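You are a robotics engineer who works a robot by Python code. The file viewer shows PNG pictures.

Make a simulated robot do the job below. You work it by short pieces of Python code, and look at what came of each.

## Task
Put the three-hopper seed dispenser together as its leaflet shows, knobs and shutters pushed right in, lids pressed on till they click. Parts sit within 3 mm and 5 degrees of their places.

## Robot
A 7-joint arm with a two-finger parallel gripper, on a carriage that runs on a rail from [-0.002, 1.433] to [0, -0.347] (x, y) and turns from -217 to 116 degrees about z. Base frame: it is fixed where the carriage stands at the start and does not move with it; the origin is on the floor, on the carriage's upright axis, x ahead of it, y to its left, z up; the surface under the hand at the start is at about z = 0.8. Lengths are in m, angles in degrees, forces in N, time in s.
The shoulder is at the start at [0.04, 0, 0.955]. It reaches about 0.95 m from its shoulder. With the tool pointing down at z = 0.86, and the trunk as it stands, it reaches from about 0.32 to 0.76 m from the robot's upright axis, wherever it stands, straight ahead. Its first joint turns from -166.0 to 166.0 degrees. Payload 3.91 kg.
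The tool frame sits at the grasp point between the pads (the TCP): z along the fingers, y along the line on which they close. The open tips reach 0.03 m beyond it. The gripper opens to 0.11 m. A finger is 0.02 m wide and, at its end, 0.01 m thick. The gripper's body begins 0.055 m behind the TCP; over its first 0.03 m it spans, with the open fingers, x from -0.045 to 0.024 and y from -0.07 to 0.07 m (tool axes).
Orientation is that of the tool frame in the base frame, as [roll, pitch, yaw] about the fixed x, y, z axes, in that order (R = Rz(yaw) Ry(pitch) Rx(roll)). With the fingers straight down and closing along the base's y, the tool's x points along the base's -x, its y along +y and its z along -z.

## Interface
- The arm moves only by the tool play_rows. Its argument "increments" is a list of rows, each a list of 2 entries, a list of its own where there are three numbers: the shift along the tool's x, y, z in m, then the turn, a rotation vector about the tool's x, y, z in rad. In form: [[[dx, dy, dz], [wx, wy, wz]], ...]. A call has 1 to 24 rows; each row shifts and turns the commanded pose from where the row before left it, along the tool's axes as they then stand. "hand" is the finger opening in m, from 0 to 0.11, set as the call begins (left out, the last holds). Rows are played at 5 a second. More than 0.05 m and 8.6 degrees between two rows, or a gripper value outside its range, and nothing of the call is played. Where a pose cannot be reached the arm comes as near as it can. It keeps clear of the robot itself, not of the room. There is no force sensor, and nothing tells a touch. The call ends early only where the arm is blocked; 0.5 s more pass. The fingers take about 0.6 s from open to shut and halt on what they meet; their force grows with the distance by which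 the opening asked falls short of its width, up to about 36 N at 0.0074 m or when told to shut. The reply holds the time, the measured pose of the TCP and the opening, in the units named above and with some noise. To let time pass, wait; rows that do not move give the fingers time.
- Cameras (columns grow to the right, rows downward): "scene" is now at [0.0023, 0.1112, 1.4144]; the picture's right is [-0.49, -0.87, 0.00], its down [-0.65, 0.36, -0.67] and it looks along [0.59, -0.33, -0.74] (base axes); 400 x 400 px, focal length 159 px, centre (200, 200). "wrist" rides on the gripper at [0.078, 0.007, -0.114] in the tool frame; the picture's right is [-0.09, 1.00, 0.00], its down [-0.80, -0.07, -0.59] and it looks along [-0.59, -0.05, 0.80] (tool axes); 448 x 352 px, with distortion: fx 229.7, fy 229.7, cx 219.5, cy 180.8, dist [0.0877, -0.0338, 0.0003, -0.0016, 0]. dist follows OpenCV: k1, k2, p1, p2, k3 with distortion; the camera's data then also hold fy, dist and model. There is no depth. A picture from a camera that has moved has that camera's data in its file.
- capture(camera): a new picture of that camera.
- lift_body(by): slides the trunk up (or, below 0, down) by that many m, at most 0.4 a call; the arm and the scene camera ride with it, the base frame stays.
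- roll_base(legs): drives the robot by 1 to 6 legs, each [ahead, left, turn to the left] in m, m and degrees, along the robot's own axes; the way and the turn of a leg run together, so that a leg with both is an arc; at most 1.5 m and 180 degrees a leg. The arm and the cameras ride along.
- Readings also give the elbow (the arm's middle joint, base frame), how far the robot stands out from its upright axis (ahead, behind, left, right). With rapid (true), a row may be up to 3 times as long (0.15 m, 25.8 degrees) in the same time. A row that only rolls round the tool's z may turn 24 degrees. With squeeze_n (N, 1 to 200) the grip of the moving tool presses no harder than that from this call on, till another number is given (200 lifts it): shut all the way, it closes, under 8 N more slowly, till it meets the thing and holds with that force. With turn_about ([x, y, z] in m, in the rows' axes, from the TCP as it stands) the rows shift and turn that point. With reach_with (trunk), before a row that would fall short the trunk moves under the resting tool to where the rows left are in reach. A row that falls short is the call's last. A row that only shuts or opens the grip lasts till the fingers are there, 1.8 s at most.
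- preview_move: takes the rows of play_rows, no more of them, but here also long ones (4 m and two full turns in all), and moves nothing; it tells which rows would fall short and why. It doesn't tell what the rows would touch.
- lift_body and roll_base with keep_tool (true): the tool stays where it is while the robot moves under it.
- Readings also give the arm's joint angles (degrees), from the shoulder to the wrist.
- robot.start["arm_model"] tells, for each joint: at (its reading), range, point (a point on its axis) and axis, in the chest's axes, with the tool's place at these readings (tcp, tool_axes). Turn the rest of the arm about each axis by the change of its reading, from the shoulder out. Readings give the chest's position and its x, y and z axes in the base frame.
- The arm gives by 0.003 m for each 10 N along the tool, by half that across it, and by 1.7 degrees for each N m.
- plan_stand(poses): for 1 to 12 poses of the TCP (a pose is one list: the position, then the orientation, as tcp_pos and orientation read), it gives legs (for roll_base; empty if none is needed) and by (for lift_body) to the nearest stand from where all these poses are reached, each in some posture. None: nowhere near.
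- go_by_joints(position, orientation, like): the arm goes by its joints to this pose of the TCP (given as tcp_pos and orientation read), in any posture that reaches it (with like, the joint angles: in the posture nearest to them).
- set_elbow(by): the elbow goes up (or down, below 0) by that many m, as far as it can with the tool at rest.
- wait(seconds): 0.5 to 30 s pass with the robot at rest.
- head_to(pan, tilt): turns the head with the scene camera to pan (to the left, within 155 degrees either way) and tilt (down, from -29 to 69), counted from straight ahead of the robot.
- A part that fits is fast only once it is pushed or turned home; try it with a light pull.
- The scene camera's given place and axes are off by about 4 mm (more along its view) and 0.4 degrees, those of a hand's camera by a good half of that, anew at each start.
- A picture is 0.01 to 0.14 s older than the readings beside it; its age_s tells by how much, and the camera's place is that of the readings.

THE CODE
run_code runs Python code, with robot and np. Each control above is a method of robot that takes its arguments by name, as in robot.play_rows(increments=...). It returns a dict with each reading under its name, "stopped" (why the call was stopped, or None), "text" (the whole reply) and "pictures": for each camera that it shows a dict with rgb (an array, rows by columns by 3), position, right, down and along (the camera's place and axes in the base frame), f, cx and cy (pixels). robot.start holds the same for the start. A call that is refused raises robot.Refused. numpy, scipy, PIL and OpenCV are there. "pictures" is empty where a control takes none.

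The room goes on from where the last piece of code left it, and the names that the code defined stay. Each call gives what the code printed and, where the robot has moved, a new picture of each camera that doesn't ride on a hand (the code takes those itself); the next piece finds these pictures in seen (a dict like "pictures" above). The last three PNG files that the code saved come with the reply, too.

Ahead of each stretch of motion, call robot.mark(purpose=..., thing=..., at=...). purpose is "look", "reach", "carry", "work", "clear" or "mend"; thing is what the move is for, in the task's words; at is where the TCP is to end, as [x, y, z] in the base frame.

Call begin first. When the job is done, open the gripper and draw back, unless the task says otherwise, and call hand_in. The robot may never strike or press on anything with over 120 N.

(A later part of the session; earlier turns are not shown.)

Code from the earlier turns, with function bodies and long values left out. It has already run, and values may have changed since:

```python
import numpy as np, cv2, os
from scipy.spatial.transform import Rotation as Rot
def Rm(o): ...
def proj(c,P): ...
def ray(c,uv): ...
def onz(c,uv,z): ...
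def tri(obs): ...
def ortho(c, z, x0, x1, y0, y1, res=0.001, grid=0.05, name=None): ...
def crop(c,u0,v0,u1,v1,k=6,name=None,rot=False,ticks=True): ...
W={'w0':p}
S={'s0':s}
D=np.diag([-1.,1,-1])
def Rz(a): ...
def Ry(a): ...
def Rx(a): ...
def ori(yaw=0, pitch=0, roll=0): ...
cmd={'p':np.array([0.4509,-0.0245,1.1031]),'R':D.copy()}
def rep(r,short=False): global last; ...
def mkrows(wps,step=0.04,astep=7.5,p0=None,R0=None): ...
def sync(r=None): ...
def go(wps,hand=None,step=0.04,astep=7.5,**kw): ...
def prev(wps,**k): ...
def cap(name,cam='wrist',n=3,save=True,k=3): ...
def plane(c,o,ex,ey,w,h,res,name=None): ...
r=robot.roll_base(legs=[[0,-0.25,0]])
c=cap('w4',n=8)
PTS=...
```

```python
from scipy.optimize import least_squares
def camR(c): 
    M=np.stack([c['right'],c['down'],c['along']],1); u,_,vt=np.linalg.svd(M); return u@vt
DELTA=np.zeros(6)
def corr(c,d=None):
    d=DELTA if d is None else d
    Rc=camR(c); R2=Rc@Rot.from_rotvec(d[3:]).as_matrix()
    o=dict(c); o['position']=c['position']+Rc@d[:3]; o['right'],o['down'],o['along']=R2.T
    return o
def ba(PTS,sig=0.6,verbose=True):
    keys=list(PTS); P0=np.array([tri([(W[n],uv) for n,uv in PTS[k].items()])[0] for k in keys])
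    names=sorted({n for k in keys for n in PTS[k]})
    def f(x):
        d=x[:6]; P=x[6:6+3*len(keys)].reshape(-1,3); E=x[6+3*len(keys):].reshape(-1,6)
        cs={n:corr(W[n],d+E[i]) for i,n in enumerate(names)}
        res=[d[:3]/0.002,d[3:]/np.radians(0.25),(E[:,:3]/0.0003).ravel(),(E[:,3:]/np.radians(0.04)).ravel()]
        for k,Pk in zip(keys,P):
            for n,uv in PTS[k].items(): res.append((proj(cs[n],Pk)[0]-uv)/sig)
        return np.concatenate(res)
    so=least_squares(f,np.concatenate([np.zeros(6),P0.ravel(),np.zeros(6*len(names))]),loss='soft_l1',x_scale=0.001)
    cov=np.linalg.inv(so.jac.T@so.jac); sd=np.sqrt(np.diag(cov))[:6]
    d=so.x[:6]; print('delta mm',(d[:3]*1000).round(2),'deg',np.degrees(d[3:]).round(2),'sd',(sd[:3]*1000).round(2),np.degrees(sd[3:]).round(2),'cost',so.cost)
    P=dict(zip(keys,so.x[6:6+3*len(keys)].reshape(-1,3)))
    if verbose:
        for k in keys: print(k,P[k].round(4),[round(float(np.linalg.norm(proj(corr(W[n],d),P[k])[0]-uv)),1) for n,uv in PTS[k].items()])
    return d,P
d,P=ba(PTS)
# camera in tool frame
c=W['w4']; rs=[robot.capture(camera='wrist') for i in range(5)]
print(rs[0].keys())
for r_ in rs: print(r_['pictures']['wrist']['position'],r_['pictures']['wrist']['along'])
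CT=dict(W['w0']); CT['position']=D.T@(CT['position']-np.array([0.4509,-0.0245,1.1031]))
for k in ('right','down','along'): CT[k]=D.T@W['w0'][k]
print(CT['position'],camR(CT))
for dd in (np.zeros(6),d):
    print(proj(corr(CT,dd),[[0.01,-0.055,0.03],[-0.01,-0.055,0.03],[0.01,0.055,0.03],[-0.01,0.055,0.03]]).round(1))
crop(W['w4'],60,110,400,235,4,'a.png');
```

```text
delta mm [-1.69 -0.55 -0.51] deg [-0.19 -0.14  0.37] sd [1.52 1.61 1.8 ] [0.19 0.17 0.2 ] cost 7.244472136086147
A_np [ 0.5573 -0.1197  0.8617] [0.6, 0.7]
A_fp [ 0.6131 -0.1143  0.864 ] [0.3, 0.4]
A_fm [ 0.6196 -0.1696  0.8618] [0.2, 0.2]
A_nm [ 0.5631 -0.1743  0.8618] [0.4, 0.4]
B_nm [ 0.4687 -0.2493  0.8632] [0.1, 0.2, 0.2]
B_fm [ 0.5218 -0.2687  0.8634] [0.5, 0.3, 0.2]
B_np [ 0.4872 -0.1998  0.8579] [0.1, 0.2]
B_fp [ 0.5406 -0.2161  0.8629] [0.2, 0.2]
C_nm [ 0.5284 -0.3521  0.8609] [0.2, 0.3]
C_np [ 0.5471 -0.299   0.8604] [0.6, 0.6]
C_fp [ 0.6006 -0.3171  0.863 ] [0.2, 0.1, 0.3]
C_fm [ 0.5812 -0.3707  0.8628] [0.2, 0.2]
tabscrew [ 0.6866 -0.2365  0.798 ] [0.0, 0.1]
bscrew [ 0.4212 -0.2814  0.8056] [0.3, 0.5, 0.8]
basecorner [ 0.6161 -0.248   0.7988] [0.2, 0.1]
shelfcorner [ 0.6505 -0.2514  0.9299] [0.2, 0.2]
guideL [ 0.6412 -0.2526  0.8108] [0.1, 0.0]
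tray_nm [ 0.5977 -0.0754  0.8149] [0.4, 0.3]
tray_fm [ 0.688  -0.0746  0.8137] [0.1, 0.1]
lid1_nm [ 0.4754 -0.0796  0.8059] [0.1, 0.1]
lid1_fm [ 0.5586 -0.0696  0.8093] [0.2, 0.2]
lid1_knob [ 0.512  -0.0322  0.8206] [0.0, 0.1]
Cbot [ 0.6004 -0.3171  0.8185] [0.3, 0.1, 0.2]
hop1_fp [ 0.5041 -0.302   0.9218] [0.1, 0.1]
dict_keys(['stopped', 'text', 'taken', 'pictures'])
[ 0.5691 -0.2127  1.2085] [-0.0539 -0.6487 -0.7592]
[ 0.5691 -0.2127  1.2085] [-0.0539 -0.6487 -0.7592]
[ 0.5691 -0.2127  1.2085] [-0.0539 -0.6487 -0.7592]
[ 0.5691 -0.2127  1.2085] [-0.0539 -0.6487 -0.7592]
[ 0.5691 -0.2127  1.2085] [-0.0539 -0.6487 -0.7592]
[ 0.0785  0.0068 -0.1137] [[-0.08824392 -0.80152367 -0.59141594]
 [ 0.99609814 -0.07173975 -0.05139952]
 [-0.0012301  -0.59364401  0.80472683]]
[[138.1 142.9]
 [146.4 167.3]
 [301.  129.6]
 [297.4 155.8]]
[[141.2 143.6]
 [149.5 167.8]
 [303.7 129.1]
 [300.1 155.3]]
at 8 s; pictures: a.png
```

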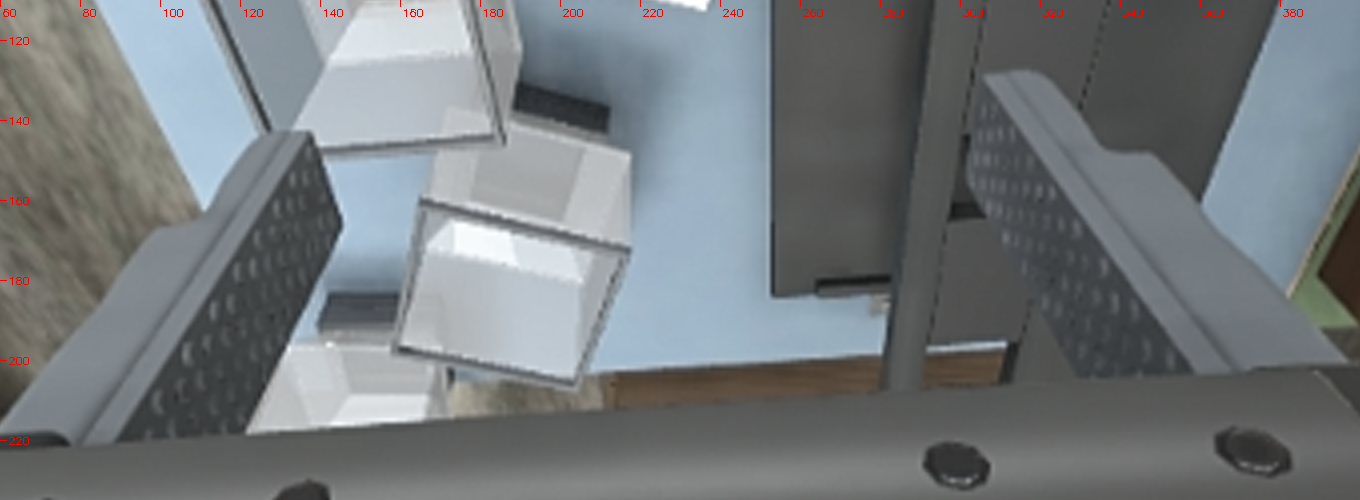

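```python
DELTA=d.copy()
def onplane(c,uv,ax,val):
    dd=ray(c,uv); t=(val-c['position'][ax])/dd[:,ax]
    return c['position']+dd*t[:,None]
s=S['s0']
crop(s,135,105,200,175,16,'a.png')
T0=np.array([0.4509,-0.0245,1.1031])
for nm,uv in dict(gl=(149.6,148.8),gtl=(149.4,141.5),gr=(185,141.5),gtr=(184,133.5),barl=(148,153.5),barr=(186.5,144)).items():
    print(nm,(D@(onplane(s,uv,0,0.4509-0.024)[0]-T0)).round(3))
c=corr(W['w4'])
print('hop1',onz(c,[(102.3,91),(172,85),(186.5,146)],0.922).round(4))
print('hop2',onz(c,[(164.7,159.5),(217.7,172),(204,206.5),(158,197.5)],0.922).round(4))
print('shelf',onz(c,[(306,17.8),(420.5,5),(315.3,59.7),(352,55.3),(342.3,91),(308.8,95.3),(296.3,165),(300.3,143.7),(291.7,195.7),(314.7,195.2),(283.5,205)],0.930).round(4))
print('base',onz(c,[(254.7,5),(252.7,184)],0.80).round(4))
print('guides',onz(c,[(274.3,7.8),(274.3,15),(264.5,181.3),(264.5,183.5),(342,5)],0.812).round(4))
print('guide feet',onz(c,[(273,15),(264,180),(340.5,11.5),(328.5,60),(324,88)],0.804).round(4))
c=corr(W['w0'])
print('tray',onz(c,[(202,153.3),(207.7,188.3),(360,138)],0.814).round(4))
crop(W['w0'],190,110,400,215,7,'b.png')
crop(W['w4'],245,0,365,70,12,'c.png');
```

```text
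gl [ 0.024  0.062 -0.078]
gtl [ 0.024  0.058 -0.099]
gr [ 0.024 -0.047 -0.072]
gtr [ 0.024 -0.046 -0.097]
barl [ 0.024  0.07  -0.066]
barr [ 0.024 -0.052 -0.063]
hop1 [[ 0.4197 -0.3023  0.922 ]
 [ 0.504  -0.302   0.922 ]
 [ 0.5048 -0.387   0.922 ]]
hop2 [[ 0.4676 -0.4075  0.922 ]
 [ 0.545  -0.4395  0.922 ]
 [ 0.5122 -0.5169  0.922 ]
 [ 0.436  -0.4857  0.922 ]]
shelf [[ 0.6503 -0.2514  0.93  ]
 [ 0.7554 -0.2532  0.93  ]
 [ 0.6662 -0.2894  0.93  ]
 [ 0.7039 -0.2897  0.93  ]
 [ 0.7038 -0.3268  0.93  ]
 [ 0.6659 -0.3274  0.93  ]
 [ 0.6646 -0.4316  0.93  ]
 [ 0.6654 -0.3945  0.93  ]
 [ 0.6649 -0.4966  0.93  ]
 [ 0.7026 -0.4991  0.93  ]
 [ 0.6531 -0.5184  0.93  ]]
base [[ 0.6161 -0.2479  0.8   ]
 [ 0.6146 -0.581   0.8   ]]
guides [[ 0.641  -0.2525  0.812 ]
 [ 0.6416 -0.2603  0.812 ]
 [ 0.6399 -0.5646  0.812 ]
 [ 0.6402 -0.5713  0.812 ]
 [ 0.7309 -0.2595  0.812 ]]
guide feet [[ 0.6413 -0.2611  0.804 ]
 [ 0.6401 -0.5676  0.804 ]
 [ 0.734  -0.2675  0.804 ]
 [ 0.7314 -0.3274  0.804 ]
 [ 0.7337 -0.3701  0.804 ]]
tray [[ 0.5979 -0.0748  0.814 ]
 [ 0.6878 -0.0747  0.814 ]
 [ 0.5955  0.226   0.814 ]]
at 8 s; pictures: a.png, b.png, c.png
```

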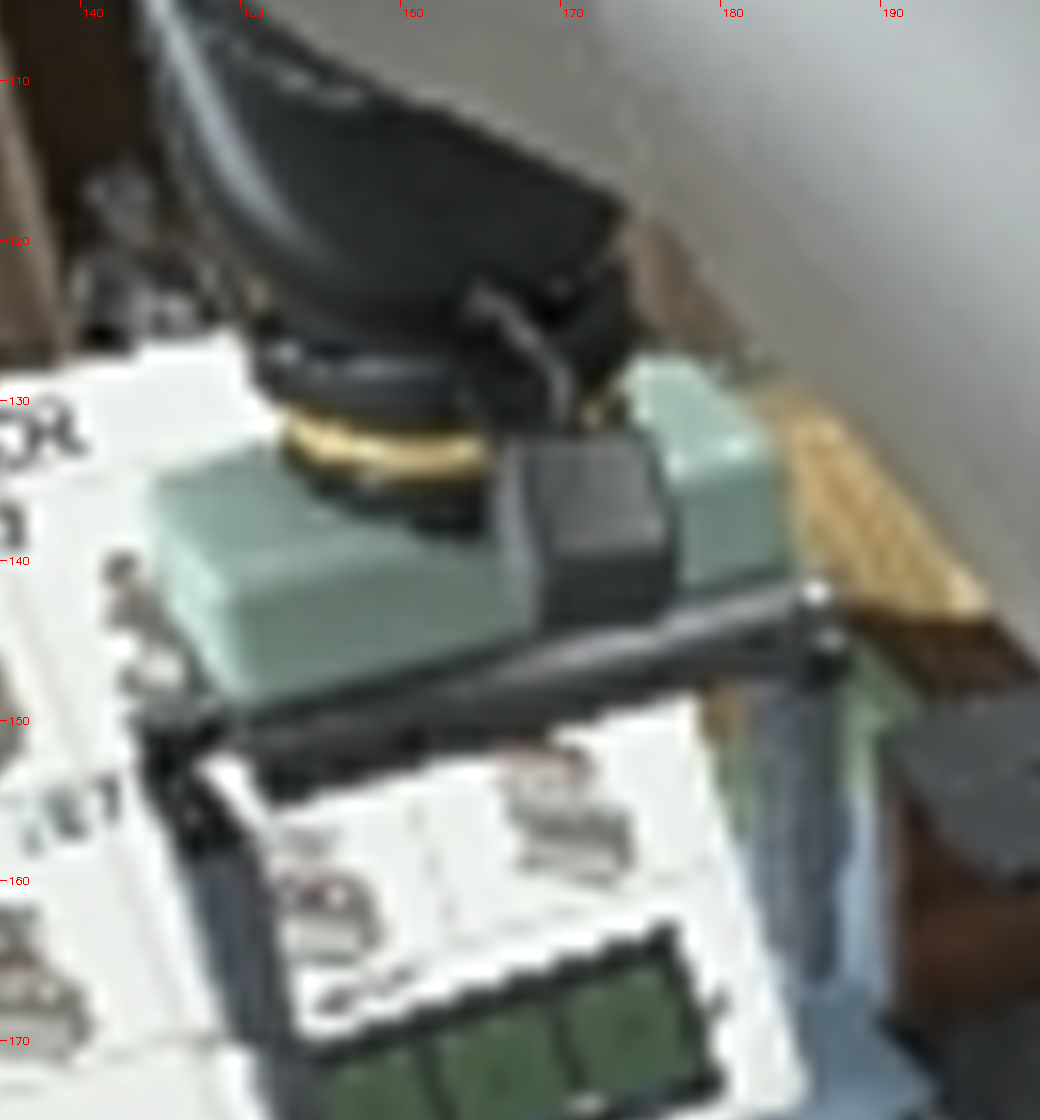

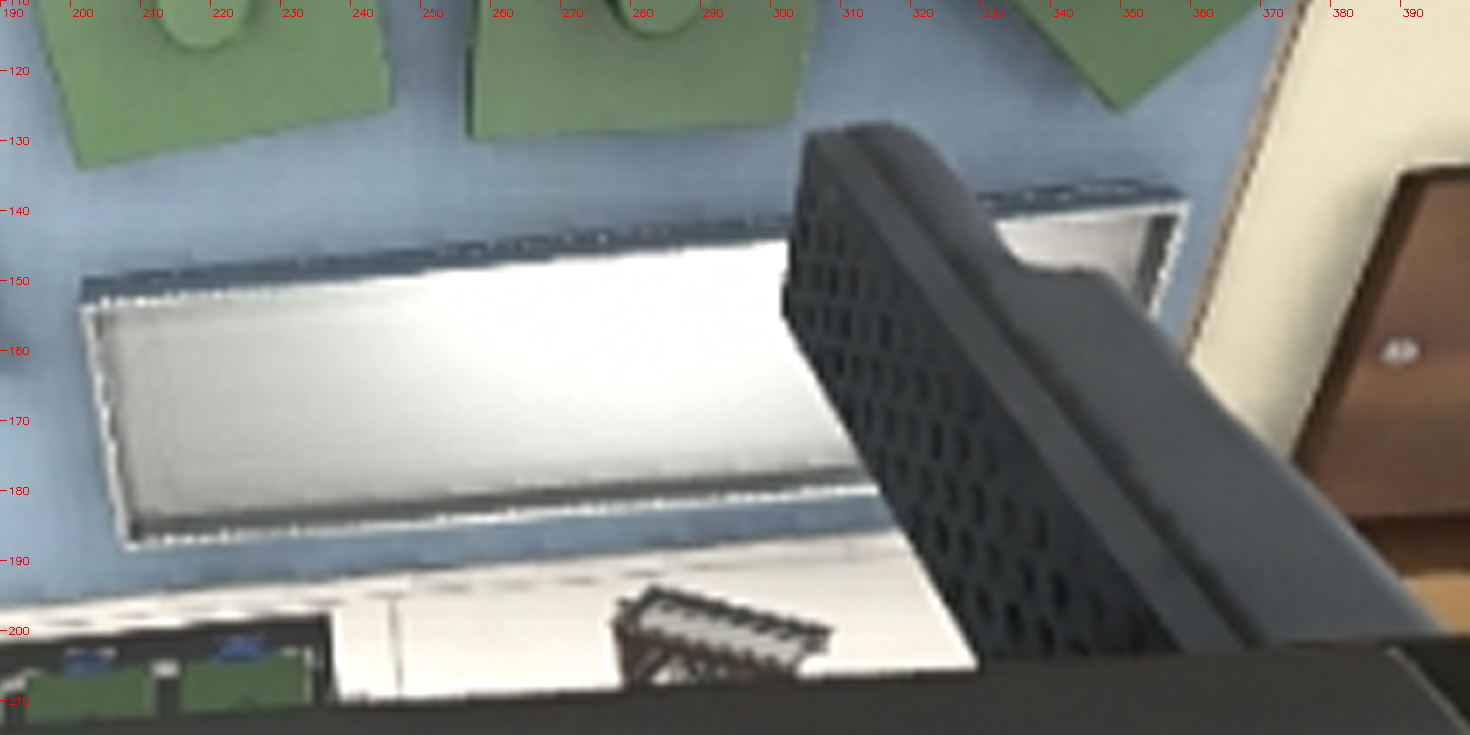

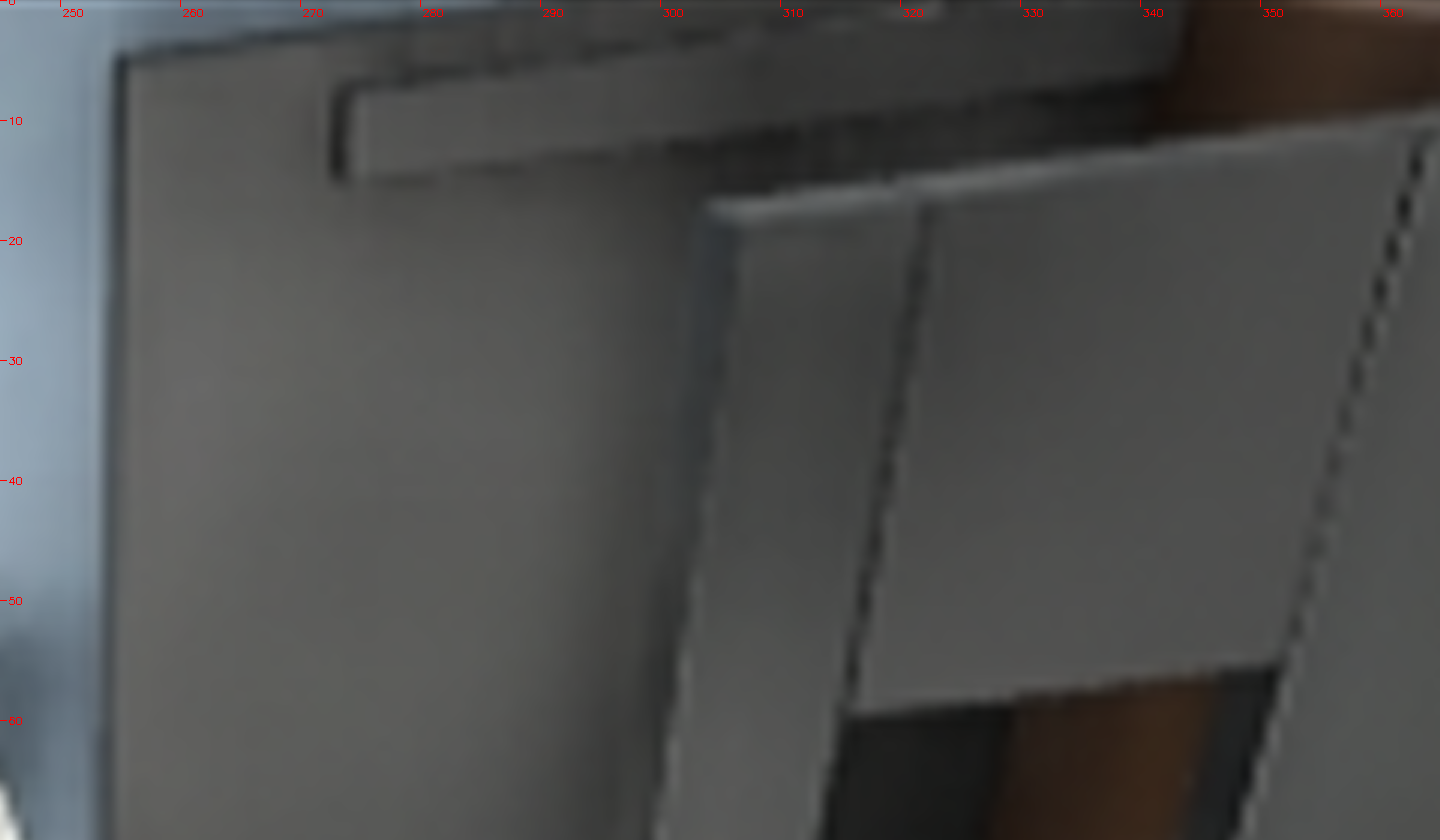

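```python
sync(); cmd['R']=ori(-90,4); cmd['p']=np.array([0.563,-0.2975,1.1012])
print(robot.plan_stand(poses=[[0.599,0.094,0.834,180,0,-90],[0.607,-0.395,0.84,180,0,-90]])['text'])
robot.mark(purpose='reach',thing='tray',at=[0.599,0.094,0.834])
r=go([([0.57,-0.22,1.09],ori(0,2))],astep=8.3)
c=cap('w5',n=6)
r=go([([0.585,-0.012,1.08],ori(90,0))],astep=8.3)
c=cap('w6',n=6)
```

```text
legs: [[0.0001, 0.0777, 0.0]]
by: 0.1
t=11.0 tcp [ 0.5699 -0.2203  1.0901] err mm [-0.1 -0.3  0.1] err deg [-0.2 -0.  -0. ] open 0.1098 stop None
   joints [-10.9, 19.7, -10.2, 77.6, 3.2, 81.2, 0.7] base [0.0012, -0.2496, -0.0] chest z 0.9561
t=13.6 tcp [ 0.585  -0.0123  1.0786] err mm [ 0.  -0.3 -1.4] err deg [-0.3  0.1 -0.2] open 0.1098 stop None
   joints [-18.3, 32.5, 10.1, 59.5, -5.6, 88.6, -63.0] base [0.0012, -0.2496, -0.0] chest z 0.9561
at 14 s; pictures: scene, w5.png, w6.png
```

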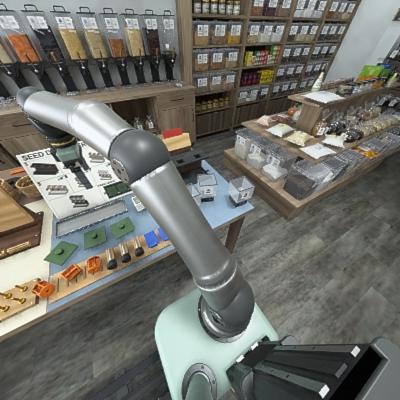

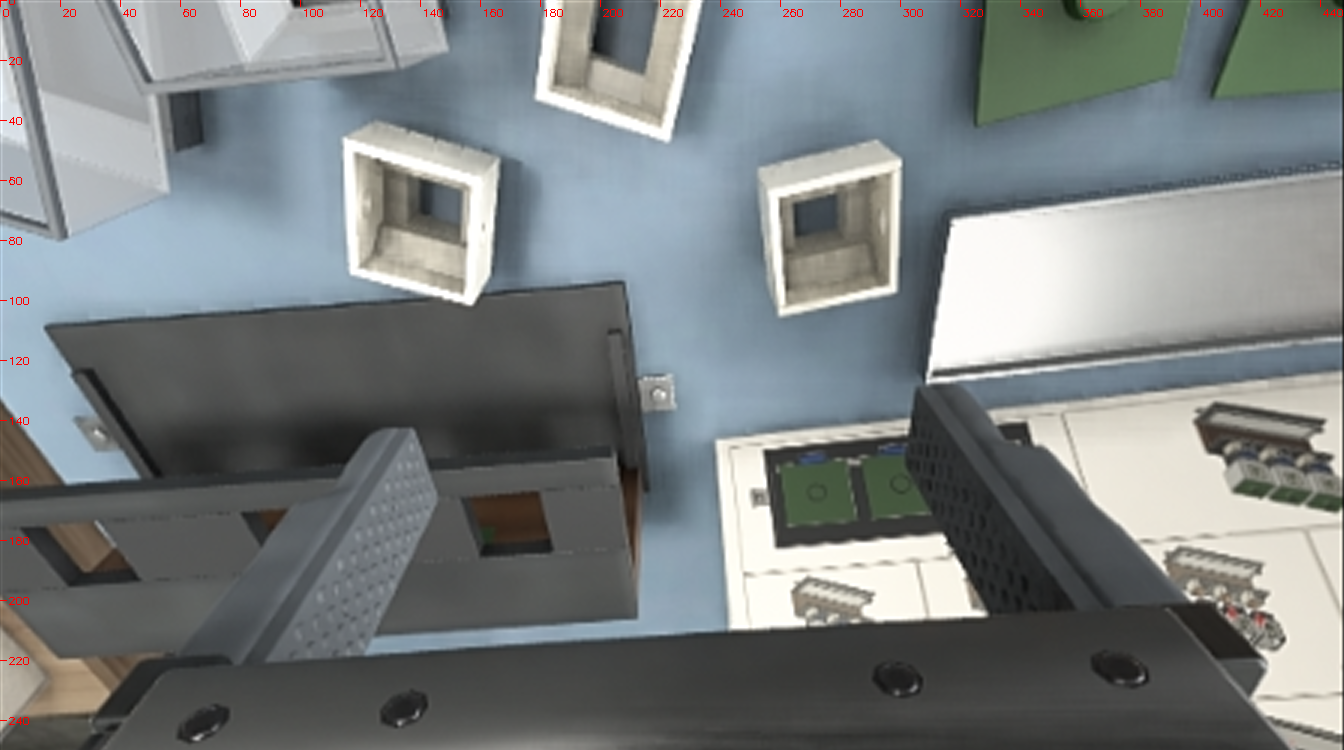

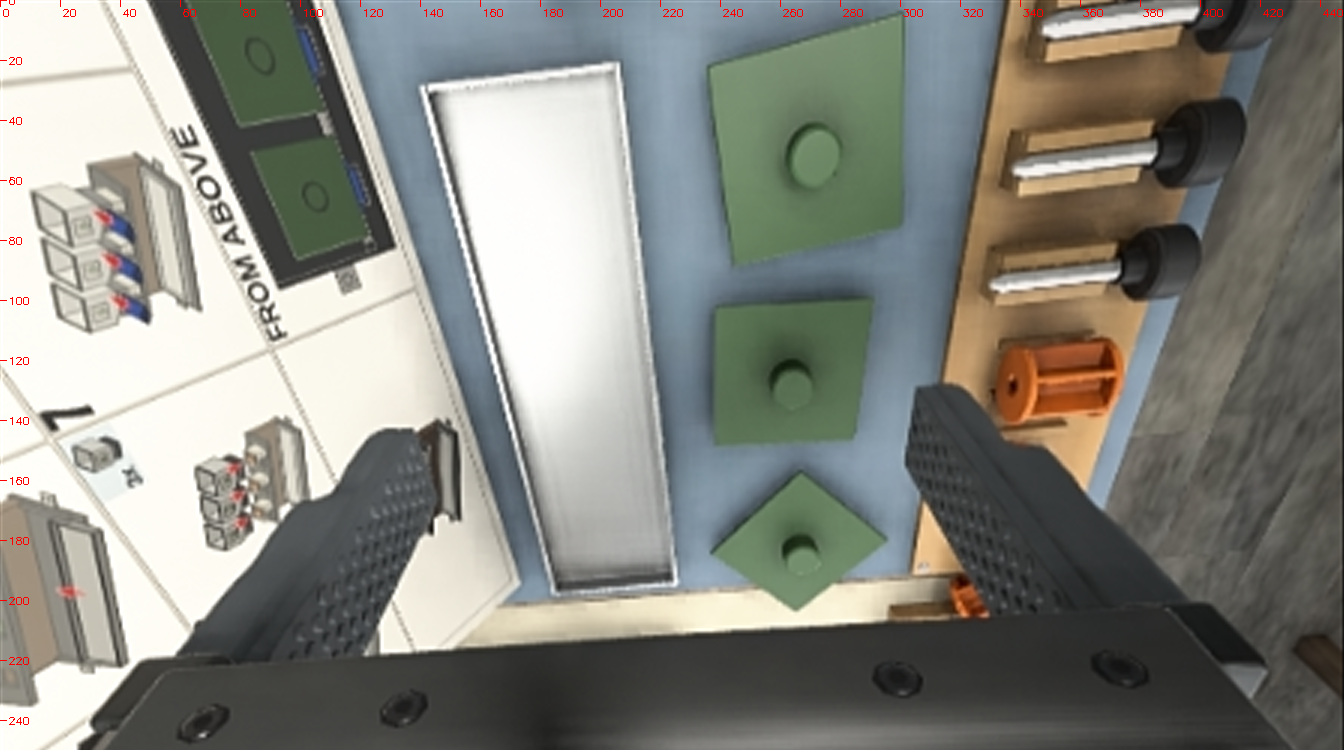

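```python
crop(W['w5'],0,20,240,225,6,'a.png')
crop(W['w5'],170,0,420,150,6,'b.png')
crop(W['w6'],130,0,330,210,6,'c.png');
```

```text
at 14 s; pictures: a.png, b.png, c.png
```

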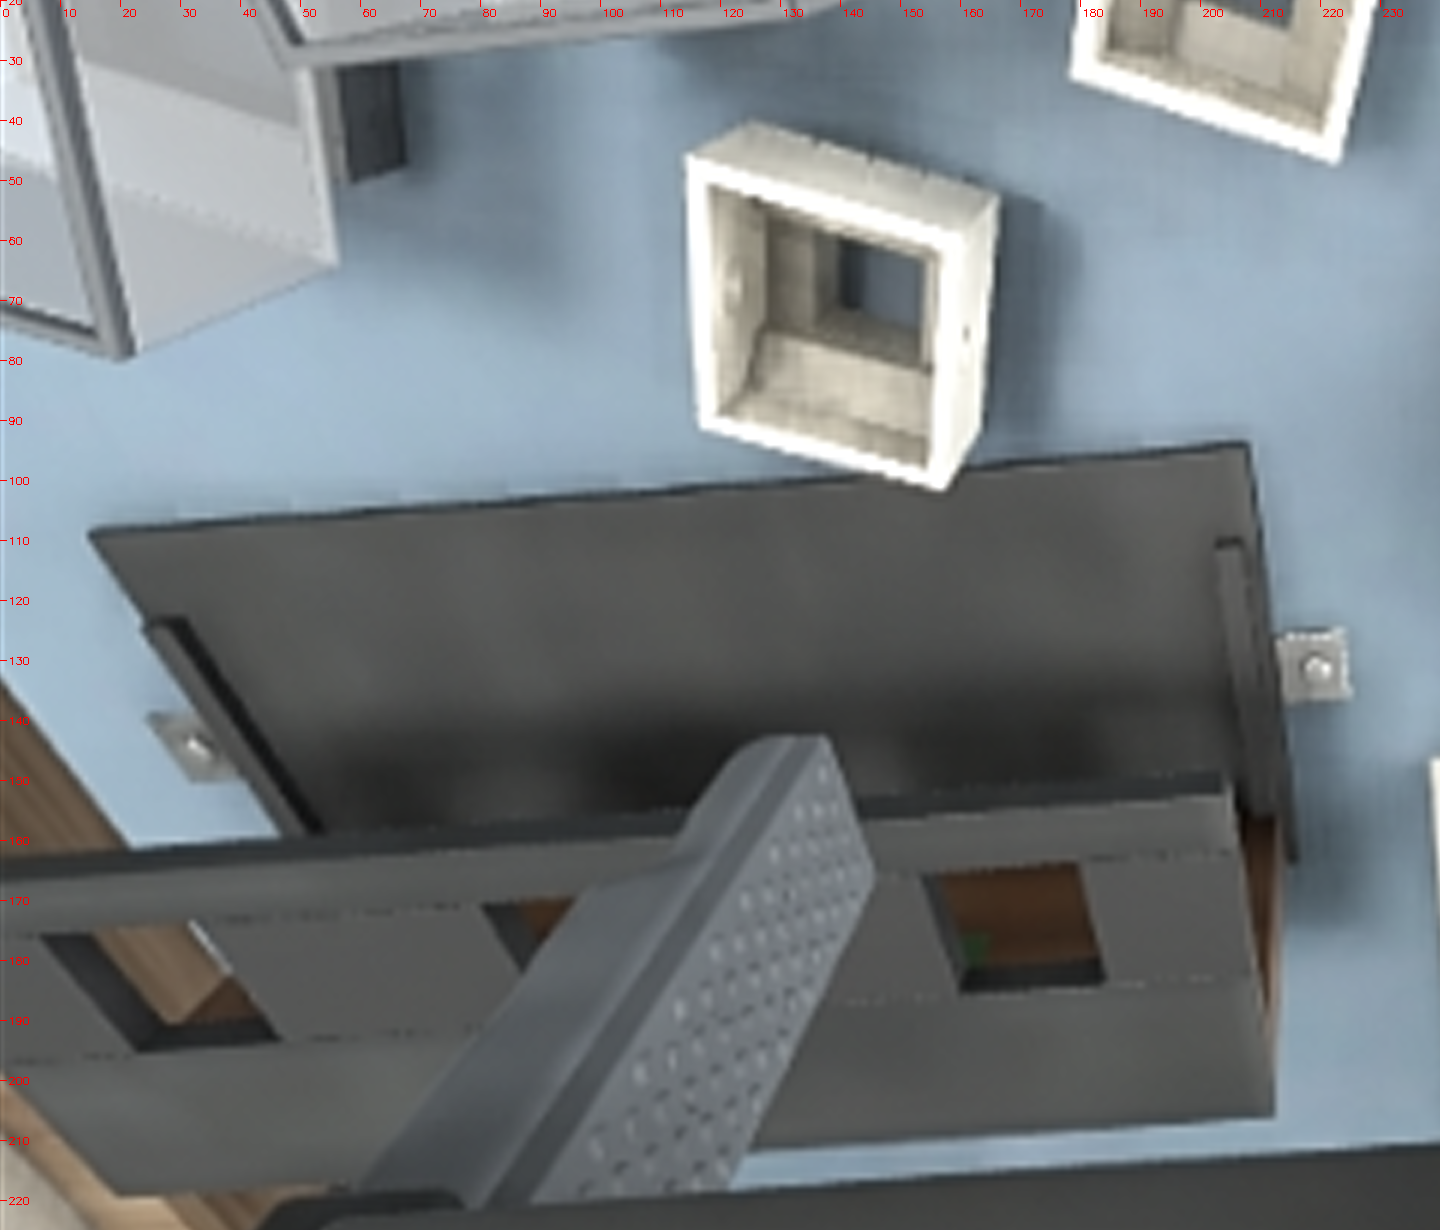

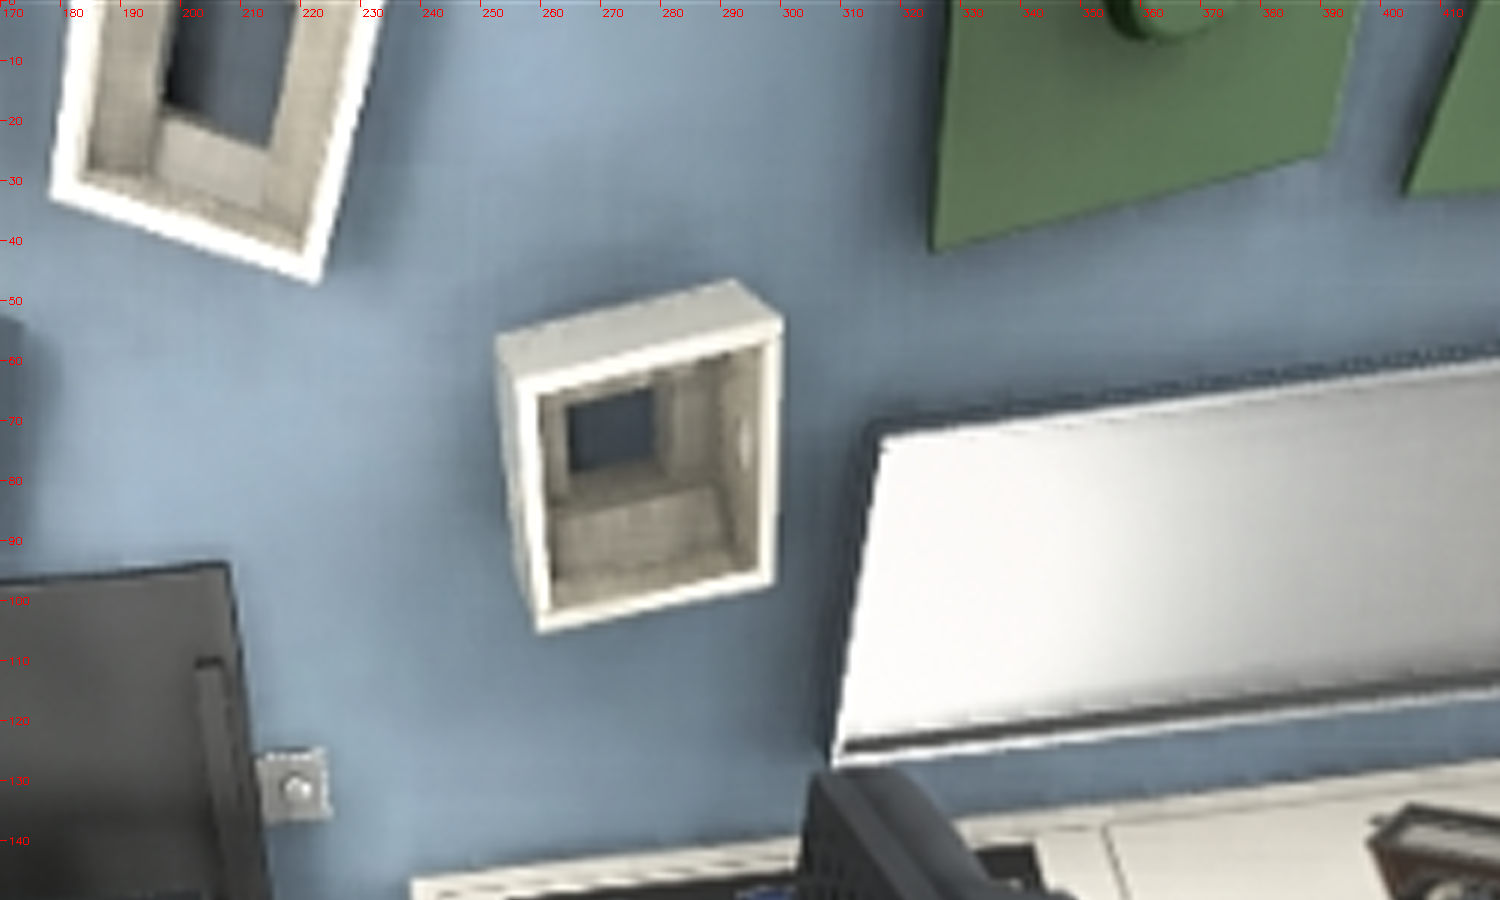

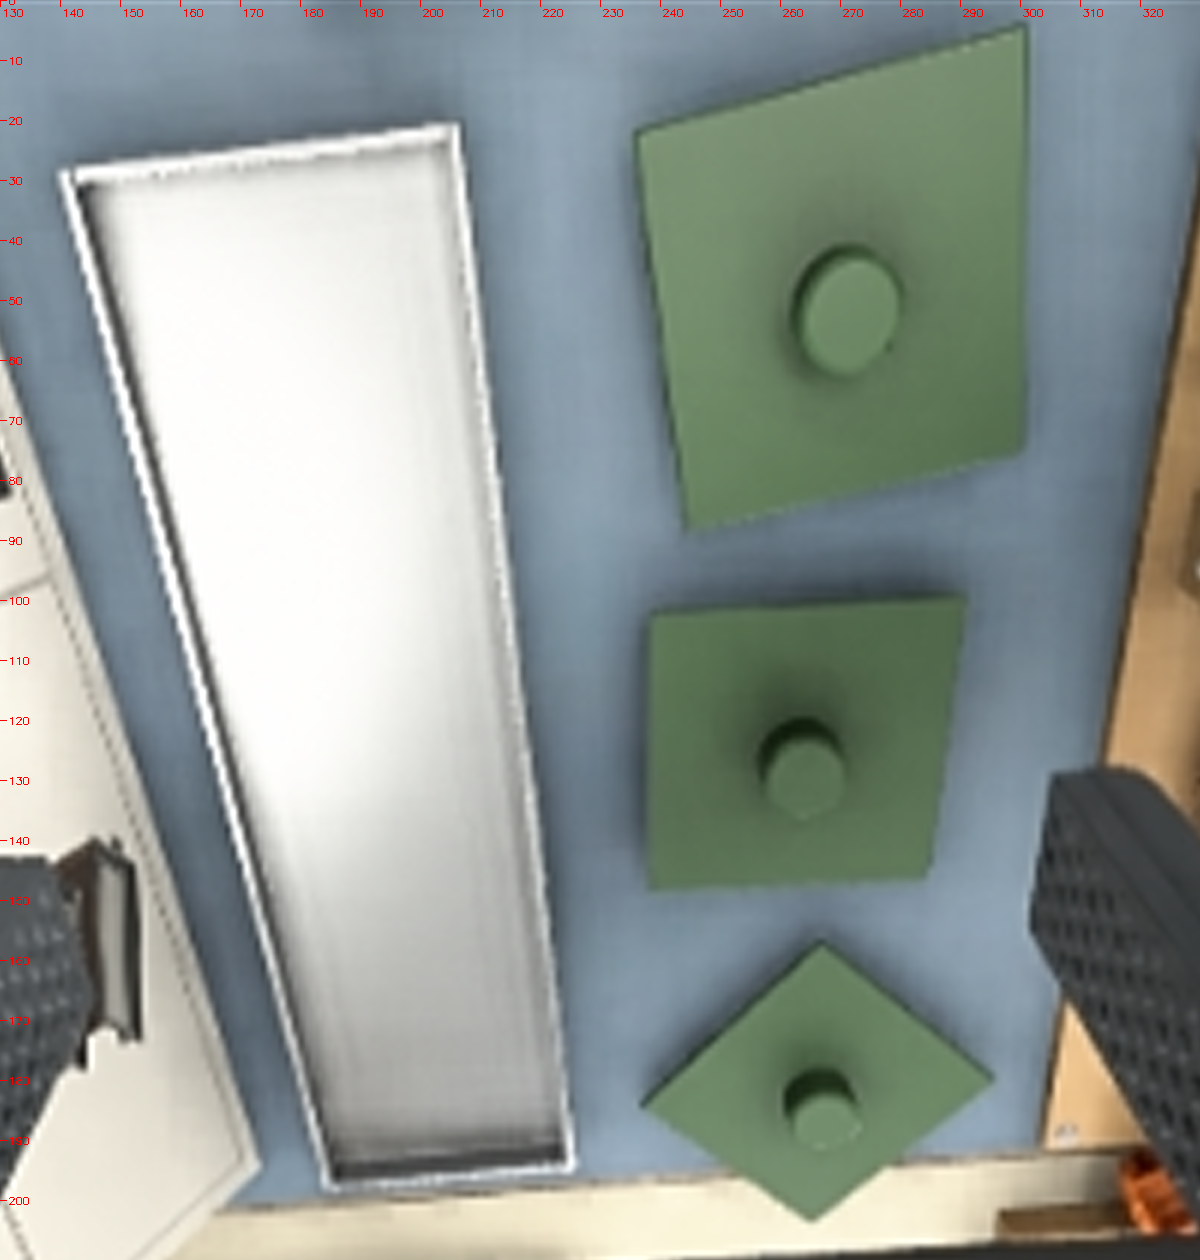

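```python
def add(k,**kw): PTS.setdefault(k,{}).update(kw)
add('A_nm',w5=(256,63.3)); add('A_np',w5=(300.5,52.5)); add('A_fp',w5=(299,97.3)); add('A_fm',w5=(259.7,105.5))
add('B_fm',w5=(178.2,33)); add('B_fp',w5=(223.2,47.3))
add('C_nm',w5=(114.2,46)); add('C_np',w5=(161.5,58.8)); add('C_fp',w5=(157.5,101.8)); add('C_fm',w5=(116.5,91.3))
add('tabscrew',w5=(219.3,131.3)); add('basecorner',w5=(208,93.7))
add('baseR',w5=(15,108.5),w4=(252.7,184))
add('shelfcorner',w5=(205,152.3)); add('shelfback',w5=(212.3,205.8),w4=(420.5,5))
add('guideL',w5=(207,111.2)); add('guideLi',w5=(202.7,111.5),w4=(274.3,15))
add('guideRi',w5=(27.7,124.5),w4=(264.5,181.3))
add('h1_np',w5=(180,163.5),w4=(315.3,59.7)); add('h1_fp',w5=(184.3,183.8),w4=(352,55.3))
add('h1_fm',w5=(159.7,185.5),w4=(342.3,91)); add('h1_nm',w5=(153,165.3),w4=(308.8,95.3))
add('h2_nm',w5=(80,170.7),w4=(296.3,165)); add('h3_fp',w5=(46.7,193.5),w4=(314.7,195.2))
add('tray_nm',w5=(316.5,72.5),w6=(206.3,20.6)); add('tray_fm',w5=(308,127.8),w6=(139.7,28.3))
add('tray_np',w0=(360,138.3),w6=(225.8,195))
add('lid1_nm',w6=(301,4)); add('lid1_fm',w6=(236.3,22),w5=(325.8,42)); add('lid1_knob',w6=(271.7,52.7))
add('lid1_fp',w6=(244.7,88.5),w5=(391.3,25.3),w0=(246.3,124.8))
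add('lid2_fm',w6=(238.5,102.3),w5=(404.5,32.7),w0=(257.7,129.8)); add('lid2_fp',w6=(238,148.3),w0=(303.3,127.3))
add('lid3_f',w6=(236.7,184.2),w0=(350,126.3)); add('lid3_n',w6=(295.7,179.7),w0=(371.3,51.3))
add('lid2_knob',w6=(264,129.7),w0=(285.3,108.3)); add('lid3_knob',w6=(267.3,186.3),w0=(365,95))
add('bscrew2',w6=(307.7,189),w0=(397.3,26))
add('hop2_fp',w5=(21,80),w4=(217.7,172)); add('hop1_fm',w5=(48,31.3),w4=(186.5,146)); add('hop1_fp',w5=(131.7,23))
d,P=ba(PTS); DELTA=d.copy()
c=corr(W['w6'])
print(onz(c,[(206.3,20.6),(139.7,28.3),(184,198.3),(225.8,195)],0.815).round(4))
print(proj(corr(CT),[[0.01,-0.055,0.03],[0.01,0.055,0.03]]))
```

```text
delta mm [-1.06 -0.8  -1.34] deg [-0.39 -0.28  0.3 ] sd [0.83 1.64 2.  ] [0.14 0.11 0.11] cost 21.720156078457766
A_np [ 0.5567 -0.1189  0.8659] [0.6, 0.6, 1.0]
A_fp [ 0.6123 -0.1138  0.8677] [0.2, 0.2, 0.9]
A_fm [ 0.6188 -0.1686  0.8657] [0.4, 0.5, 0.9]
A_nm [ 0.5631 -0.1743  0.8643] [0.2, 0.4, 0.8]
B_nm [ 0.4688 -0.2491  0.8657] [0.1, 0.2, 0.4]
B_fm [ 0.5216 -0.2686  0.8659] [0.4, 0.3, 0.0, 0.7]
B_np [ 0.4871 -0.1994  0.8608] [0.1, 0.0]
B_fp [ 0.5407 -0.2158  0.8658] [0.3, 0.5, 0.9]
C_nm [ 0.5285 -0.3512  0.8642] [0.2, 0.6, 1.1]
C_np [ 0.5469 -0.2972  0.8645] [0.1, 1.6, 1.4]
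C_fp [ 0.6    -0.3164  0.8662] [0.4, 0.2, 0.5, 0.8]
C_fm [ 0.5808 -0.3688  0.8672] [0.6, 0.3, 1.2]
tabscrew [ 0.6849 -0.2349  0.8034] [0.3, 0.3, 0.8]
bscrew [ 0.4216 -0.281   0.8087] [0.3, 0.8, 0.8]
basecorner [ 0.6154 -0.2478  0.8018] [0.4, 0.6, 1.1]
shelfcorner [ 0.6499 -0.251   0.9322] [0.3, 0.7, 1.0]
guideL [ 0.6404 -0.2524  0.8137] [0.3, 0.6, 1.1]
tray_nm [ 0.5976 -0.0759  0.8158] [0.4, 0.3, 0.7, 0.4]
tray_fm [ 0.6874 -0.0751  0.8162] [0.2, 0.5, 0.7, 0.3]
lid1_nm [ 0.4752 -0.0796  0.8101] [0.2, 0.4, 0.3]
lid1_fm [ 0.5584 -0.0699  0.8125] [0.2, 0.5, 0.5, 1.1]
lid1_knob [ 0.512  -0.0322  0.8241] [0.4, 0.1, 0.3]
Cbot [ 0.5998 -0.3164  0.8221] [0.3, 0.3, 0.3]
hop1_fp [ 0.5041 -0.3021  0.9237] [0.1, 0.3, 0.5]
baseR [ 0.6134 -0.5748  0.8071] [1.3, 0.6]
shelfback [ 0.7556 -0.2532  0.9296] [0.9, 0.7]
guideLi [ 0.6414 -0.2604  0.8113] [1.2, 0.6]
guideRi [ 0.6392 -0.5642  0.8148] [0.9, 0.1]
h1_np [ 0.6658 -0.2889  0.9316] [1.0, 0.6]
h1_fp [ 0.7039 -0.2897  0.9304] [0.6, 0.4]
h1_fm [ 0.7043 -0.3275  0.9295] [0.4, 0.3]
h1_nm [ 0.6657 -0.3272  0.9309] [0.8, 0.4]
h2_nm [ 0.6629 -0.4278  0.9354] [1.0, 0.3]
h3_fp [ 0.7023 -0.4988  0.9314] [0.9, 0.2]
tray_np [0.5967 0.2255 0.8153] [0.2, 0.2]
lid1_fp [0.5491 0.0148 0.8108] [0.6, 1.3, 0.1]
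lid2_fm [0.5599 0.0351 0.8123] [0.8, 1.3, 0.3]
lid2_fp [0.5652 0.12   0.8095] [0.3, 0.1]
lid3_f [0.5721 0.2036 0.8104] [0.3, 0.1]
lid3_n [0.4521 0.2036 0.8115] [0.5, 0.3]
lid2_knob [0.5201 0.0804 0.8246] [0.2, 0.0]
lid3_knob [0.5116 0.2047 0.8258] [0.9, 0.4]
bscrew2 [0.4242 0.2317 0.8094] [0.3, 0.1]
hop2_fp [ 0.545  -0.4382  0.9266] [1.0, 0.6]
hop1_fm [ 0.5047 -0.3867  0.9233] [1.2, 0.3]
[[ 0.5982 -0.0759  0.815 ]
 [ 0.6877 -0.0754  0.815 ]
 [ 0.6876  0.2265  0.815 ]
 [ 0.5971  0.2262  0.815 ]]
[[141.35504592 143.23076453]
 [303.06572662 129.00225479]]
at 14 s; pictures: none, as the robot has not moved
```

```python
for n,c in W.items():
    if 'tcp' not in c: continue
    a=c['R'].T@(c['position']-c['tcp']); b=c['cmdR'].T@(c['position']-c['cmdp'])
    ra=np.degrees(Rot.from_matrix(c['R'].T@camR(c)@camR(CT).T).as_rotvec()); rb=np.degrees(Rot.from_matrix(c['cmdR'].T@camR(c)@camR(CT).T).as_rotvec())
    print(n,(a*1000).round(1),ra.round(2),'| cmd',(b*1000).round(1),rb.round(2))
import time
for i in range(4):
    r_=robot.capture(camera='wrist')['pictures']['wrist']; print(r_['position'],r_['along'],r_['age_s']); time.sleep(0.3)
print(robot.capture(camera='wrist')['text'])
```

```text
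w1 [  77.5    7.7 -114.2] [ 0.16 -0.09  0.02] | cmd [  77.6    8.3 -115.2] [0.36 0.01 0.02]
w2 [  77.7    6.9 -114.3] [ 0.21 -0.03  0.03] | cmd [  79.     5.6 -114.6] [ 0.28 -0.03  0.1 ]
w3 [  78.4    7.4 -113.3] [ 0.05 -0.06  0.02] | cmd [  78.4    7.2 -112.1] [ 0.16 -0.26  0.12]
w4 [  77.2    5.9 -114.2] [ 0.09  0.01 -0.12] | cmd [  75.4    6.1 -112.3] [ 0.19 -0.19 -0.02]
w5 [  77.6    6.5 -113.8] [ 0.02  0.09 -0.1 ] | cmd [  77.7    6.6 -113.9] [ 0.22  0.09 -0.1 ]
w6 [  77.5    6.2 -112.1] [ 0.08 -0.05 -0.05] | cmd [  77.2    6.3 -111.1] [-0.03  0.25  0.15]
[ 0.5787 -0.0892  1.1911] [ 0.0526  0.5878 -0.8073] 0.126
[ 0.5787 -0.0892  1.1911] [ 0.0526  0.5878 -0.8073] 0.126
[ 0.5787 -0.0892  1.1911] [ 0.0526  0.5878 -0.8073] 0.126
[ 0.5787 -0.0892  1.1911] [ 0.0526  0.5878 -0.8073] 0.126
taken
at 14 s; pictures: none, as the robot has not moved
```

```python
from scipy.sparse import lil_matrix
EV={}
def corr(c,d=None):
    d=DELTA if d is None else d
    Rc=camR(c); R2=Rc@Rot.from_rotvec(d[3:6]).as_matrix()
    o=dict(c); o['position']=c['position']+Rc@d[:3]; o['right'],o['down'],o['along']=R2.T
    if len(d)>6: o['f']=c['f']*(1+d[6]); o['fy']=c['fy']*(1+d[6])
    return o
def cam(n): 
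    return corr(W[n],DELTA+EV.get(n,np.zeros(7)))
def ba(PTS,sig=0.4,sp=0.0005,sa=0.1,sf=1e-5,verbose=True,fingers=True):
    keys=[k for k in PTS if len(PTS[k])>1]; P0=np.array([tri([(W[n],uv) for n,uv in PTS[k].items()])[0] for k in keys])
    names=sorted({n for k in keys for n in PTS[k]})
    idx={n:[i for i,k in enumerate(keys) if n in PTS[k]] for n in names}
    uv={n:np.array([PTS[keys[i]][n] for i in idx[n]]) for n in names}
    def f(x):
        d=x[:7]; P=x[7:7+3*len(keys)].reshape(-1,3); E=x[7+3*len(keys):].reshape(-1,6)
        res=[d[:3]/0.002,d[3:6]/np.radians(0.25),d[6:]/sf,(E[:,:3]/sp).ravel(),(E[:,3:]/np.radians(sa)).ravel()]
        for i,n in enumerate(names): res.append(((proj(corr(W[n],d+np.r_[E[i],0]),P[idx[n]])-uv[n])/sig).ravel())
        return np.concatenate(res)
    so=least_squares(f,np.concatenate([np.zeros(7),P0.ravel(),np.zeros(6*len(names))]),loss='soft_l1',x_scale=0.001)
    cov=np.linalg.inv(so.jac.T@so.jac); sd=np.sqrt(np.diag(cov))[:7]
    d=so.x[:7]; print('delta mm',(d[:3]*1000).round(2),'deg',np.degrees(d[3:6]).round(2),'f',d[6].round(4),'sd',(sd[:3]*1000).round(2),np.degrees(sd[3:6]).round(2),sd[6].round(4),'cost',round(so.cost,1))
    P=dict(zip(keys,so.x[7:7+3*len(keys)].reshape(-1,3))); E=so.x[7+3*len(keys):].reshape(-1,6)
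    ev={n:np.r_[E[i],0] for i,n in enumerate(names)}
    if verbose:
        for n in names: print(n,(camR(W[n])@ev[n][:3]*1000).round(1),np.degrees(camR(W[n])@ev[n][3:6]).round(2))
    if verbose>1:
        for k in keys: print(k,P[k].round(4),[round(float(np.linalg.norm(proj(corr(W[n],d+ev[n]),P[k])[0]-uv)),1) for n,uv in PTS[k].items()])
    return d,P,ev
ba(PTS,sp=1e-5,sa=1e-3,verbose=0); ba(PTS,sp=1e-5,sa=1e-3,sf=0.01,verbose=0)
ba(PTS,sf=0.01)
d,P,ev=ba(PTS,sp=0.0006,sa=0.12,verbose=2); DELTA=d.copy(); EV.update(ev)
```

```text
delta mm [-1.62  0.72 -6.73] deg [-0.72 -0.22  0.31] f 0.0 sd [0.58 1.96 2.4 ] [0.1  0.07 0.07] 0.0 cost 60.7
delta mm [-1.43  0.42 -8.02] deg [-0.66 -0.25  0.31] f 0.0071 sd [0.59 1.88 2.44] [0.11 0.07 0.07] 0.004 cost 59.1
delta mm [-1.33 -0.9  -0.95] deg [-0.32 -0.22  0.27] f 0.0006 sd [0.75 1.63 1.9 ] [0.13 0.14 0.15] 0.0043 cost 32.5
w0 [ 0.  -0.1 -0.1] [-0.02  0.02  0.03]
w3 [-0.1  0.1  0.2] [-0.06  0.    0.  ]
w4 [0.1 0.1 0.1] [ 0.05 -0.03  0.01]
w5 [ 0.1 -0.1 -0.5] [-0.14  0.02 -0.13]
w6 [-0.1  0.   0.2] [ 0.06  0.04 -0.03]
delta mm [-1.36 -0.82 -0.84] deg [-0.31 -0.21  0.25] f 0.0 sd [0.79 1.54 1.83] [0.13 0.16 0.17] 0.0 cost 31.6
w0 [ 0.  -0.2 -0.1] [-0.02  0.02  0.04]
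w3 [-0.1  0.2  0.3] [-0.07  0.01  0.  ]
w4 [0.2 0.1 0.2] [ 0.05 -0.04  0.01]
w5 [ 0.2 -0.1 -0.7] [-0.14  0.01 -0.13]
w6 [-0.1  0.   0.3] [ 0.06  0.05 -0.03]
A_np [ 0.5567 -0.119   0.8649] [0.8, 0.6, 0.1]
A_fp [ 0.6123 -0.1139  0.8666] [0.4, 0.3, 0.1]
A_fm [ 0.6189 -0.1687  0.8647] [0.2, 0.3, 0.1]
A_nm [ 0.5631 -0.1745  0.8634] [0.4, 0.5, 0.1]
B_nm [ 0.4689 -0.2491  0.8653] [0.0, 0.0, 0.0]
B_fm [ 0.5217 -0.2686  0.8653] [0.3, 0.2, 0.4, 0.2]
B_np [ 0.4871 -0.1994  0.8604] [0.1, 0.2]
B_fp [ 0.5408 -0.2159  0.865 ] [0.2, 0.4, 0.2]
C_nm [ 0.5287 -0.3513  0.8635] [0.2, 0.3, 0.1]
C_np [ 0.547  -0.2971  0.8638] [0.2, 1.3, 0.4]
C_fp [ 0.6002 -0.3164  0.8653] [0.3, 0.2, 0.2, 0.2]
C_fm [ 0.581  -0.3689  0.8661] [0.4, 0.2, 0.2]
tabscrew [ 0.6852 -0.235   0.8021] [0.2, 0.1, 0.1]
bscrew [ 0.4217 -0.281   0.8085] [0.3, 0.4, 0.7]
basecorner [ 0.6154 -0.2476  0.8012] [0.2, 0.2, 0.2]
shelfcorner [ 0.65   -0.2509  0.9316] [0.3, 0.2, 0.1]
guideL [ 0.6405 -0.2522  0.813 ] [0.1, 0.2, 0.2]
tray_nm [ 0.5975 -0.076   0.8147] [0.5, 0.4, 0.6, 0.4]
tray_fm [ 0.6875 -0.0751  0.8148] [0.2, 0.2, 0.3, 0.1]
lid1_nm [ 0.4749 -0.0798  0.8096] [0.1, 0.4, 0.3]
lid1_fm [ 0.5583 -0.0701  0.8115] [0.2, 0.4, 0.1, 0.2]
lid1_knob [ 0.5117 -0.0323  0.8234] [0.4, 0.1, 0.4]
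Cbot [ 0.6    -0.3162  0.8215] [0.2, 0.1, 0.1]
hop1_fp [ 0.5043 -0.3019  0.9233] [0.2, 0.3, 0.8]
baseR [ 0.6144 -0.5776  0.8031] [0.2, 0.3]
shelfback [ 0.7579 -0.2533  0.9261] [0.1, 0.0]
guideLi [ 0.642  -0.2604  0.8086] [0.3, 0.2]
guideRi [ 0.6404 -0.5667  0.8111] [0.2, 0.3]
h1_np [ 0.6665 -0.2891  0.9297] [0.2, 0.2]
h1_fp [ 0.7051 -0.29    0.9279] [0.2, 0.1]
h1_fm [ 0.7054 -0.328   0.9272] [0.4, 0.3]
h1_nm [ 0.6664 -0.3276  0.929 ] [0.0, 0.0]
h2_nm [ 0.6637 -0.4285  0.9336] [0.1, 0.1]
h3_fp [ 0.7036 -0.5002  0.9291] [0.1, 0.1]
tray_np [0.5962 0.2259 0.814 ] [0.3, 0.4]
lid1_fp [0.549  0.0149 0.8094] [0.2, 0.1, 0.2]
lid2_fm [0.5598 0.0352 0.8109] [0.4, 0.1, 0.3]
lid2_fp [0.5647 0.1202 0.8086] [0.1, 0.1]
lid3_f [0.5715 0.2039 0.8093] [0.0, 0.0]
lid3_n [0.4513 0.2036 0.8108] [0.3, 0.2]
lid2_knob [0.5196 0.0804 0.8239] [0.1, 0.1]
lid3_knob [0.5109 0.2048 0.825 ] [0.7, 0.3]
bscrew2 [0.4234 0.2317 0.8087] [0.0, 0.0]
hop2_fp [ 0.5453 -0.4385  0.9256] [0.2, 0.8]
hop1_fm [ 0.5049 -0.3868  0.9224] [0.0, 0.1]
at 14 s; pictures: none, as the robot has not moved
```

```python
g=np.array([0.5985,0.0932,0.8345]); Rg=ori(90.1)
wp=[(g+[0,-0.01,0.05],Rg),(g,Rg,0.025)]
prev(wp+[(g+[0,0,0.075],Rg,0.05),([0.598,-0.395,0.91],Rg,0.15),([0.60,-0.395,0.84],Rg,0.1)],step=0.1)
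r=go(wp,hand=0.03)
c=cap('w7',n=4)
```

```text
13 every row is in reach
t=15.9 tcp [0.5995 0.0925 0.8338] err mm [ 1.  -0.7 -0.7] err deg [-0.2 -0.  -0. ] open 0.0301 stop None
   joints [-27.4, 50.9, 8.2, 66.1, -7.3, 63.6, -54.2] base [0.0012, -0.2496, -0.0] chest z 0.9563
at 16 s; pictures: scene, w7.png
```

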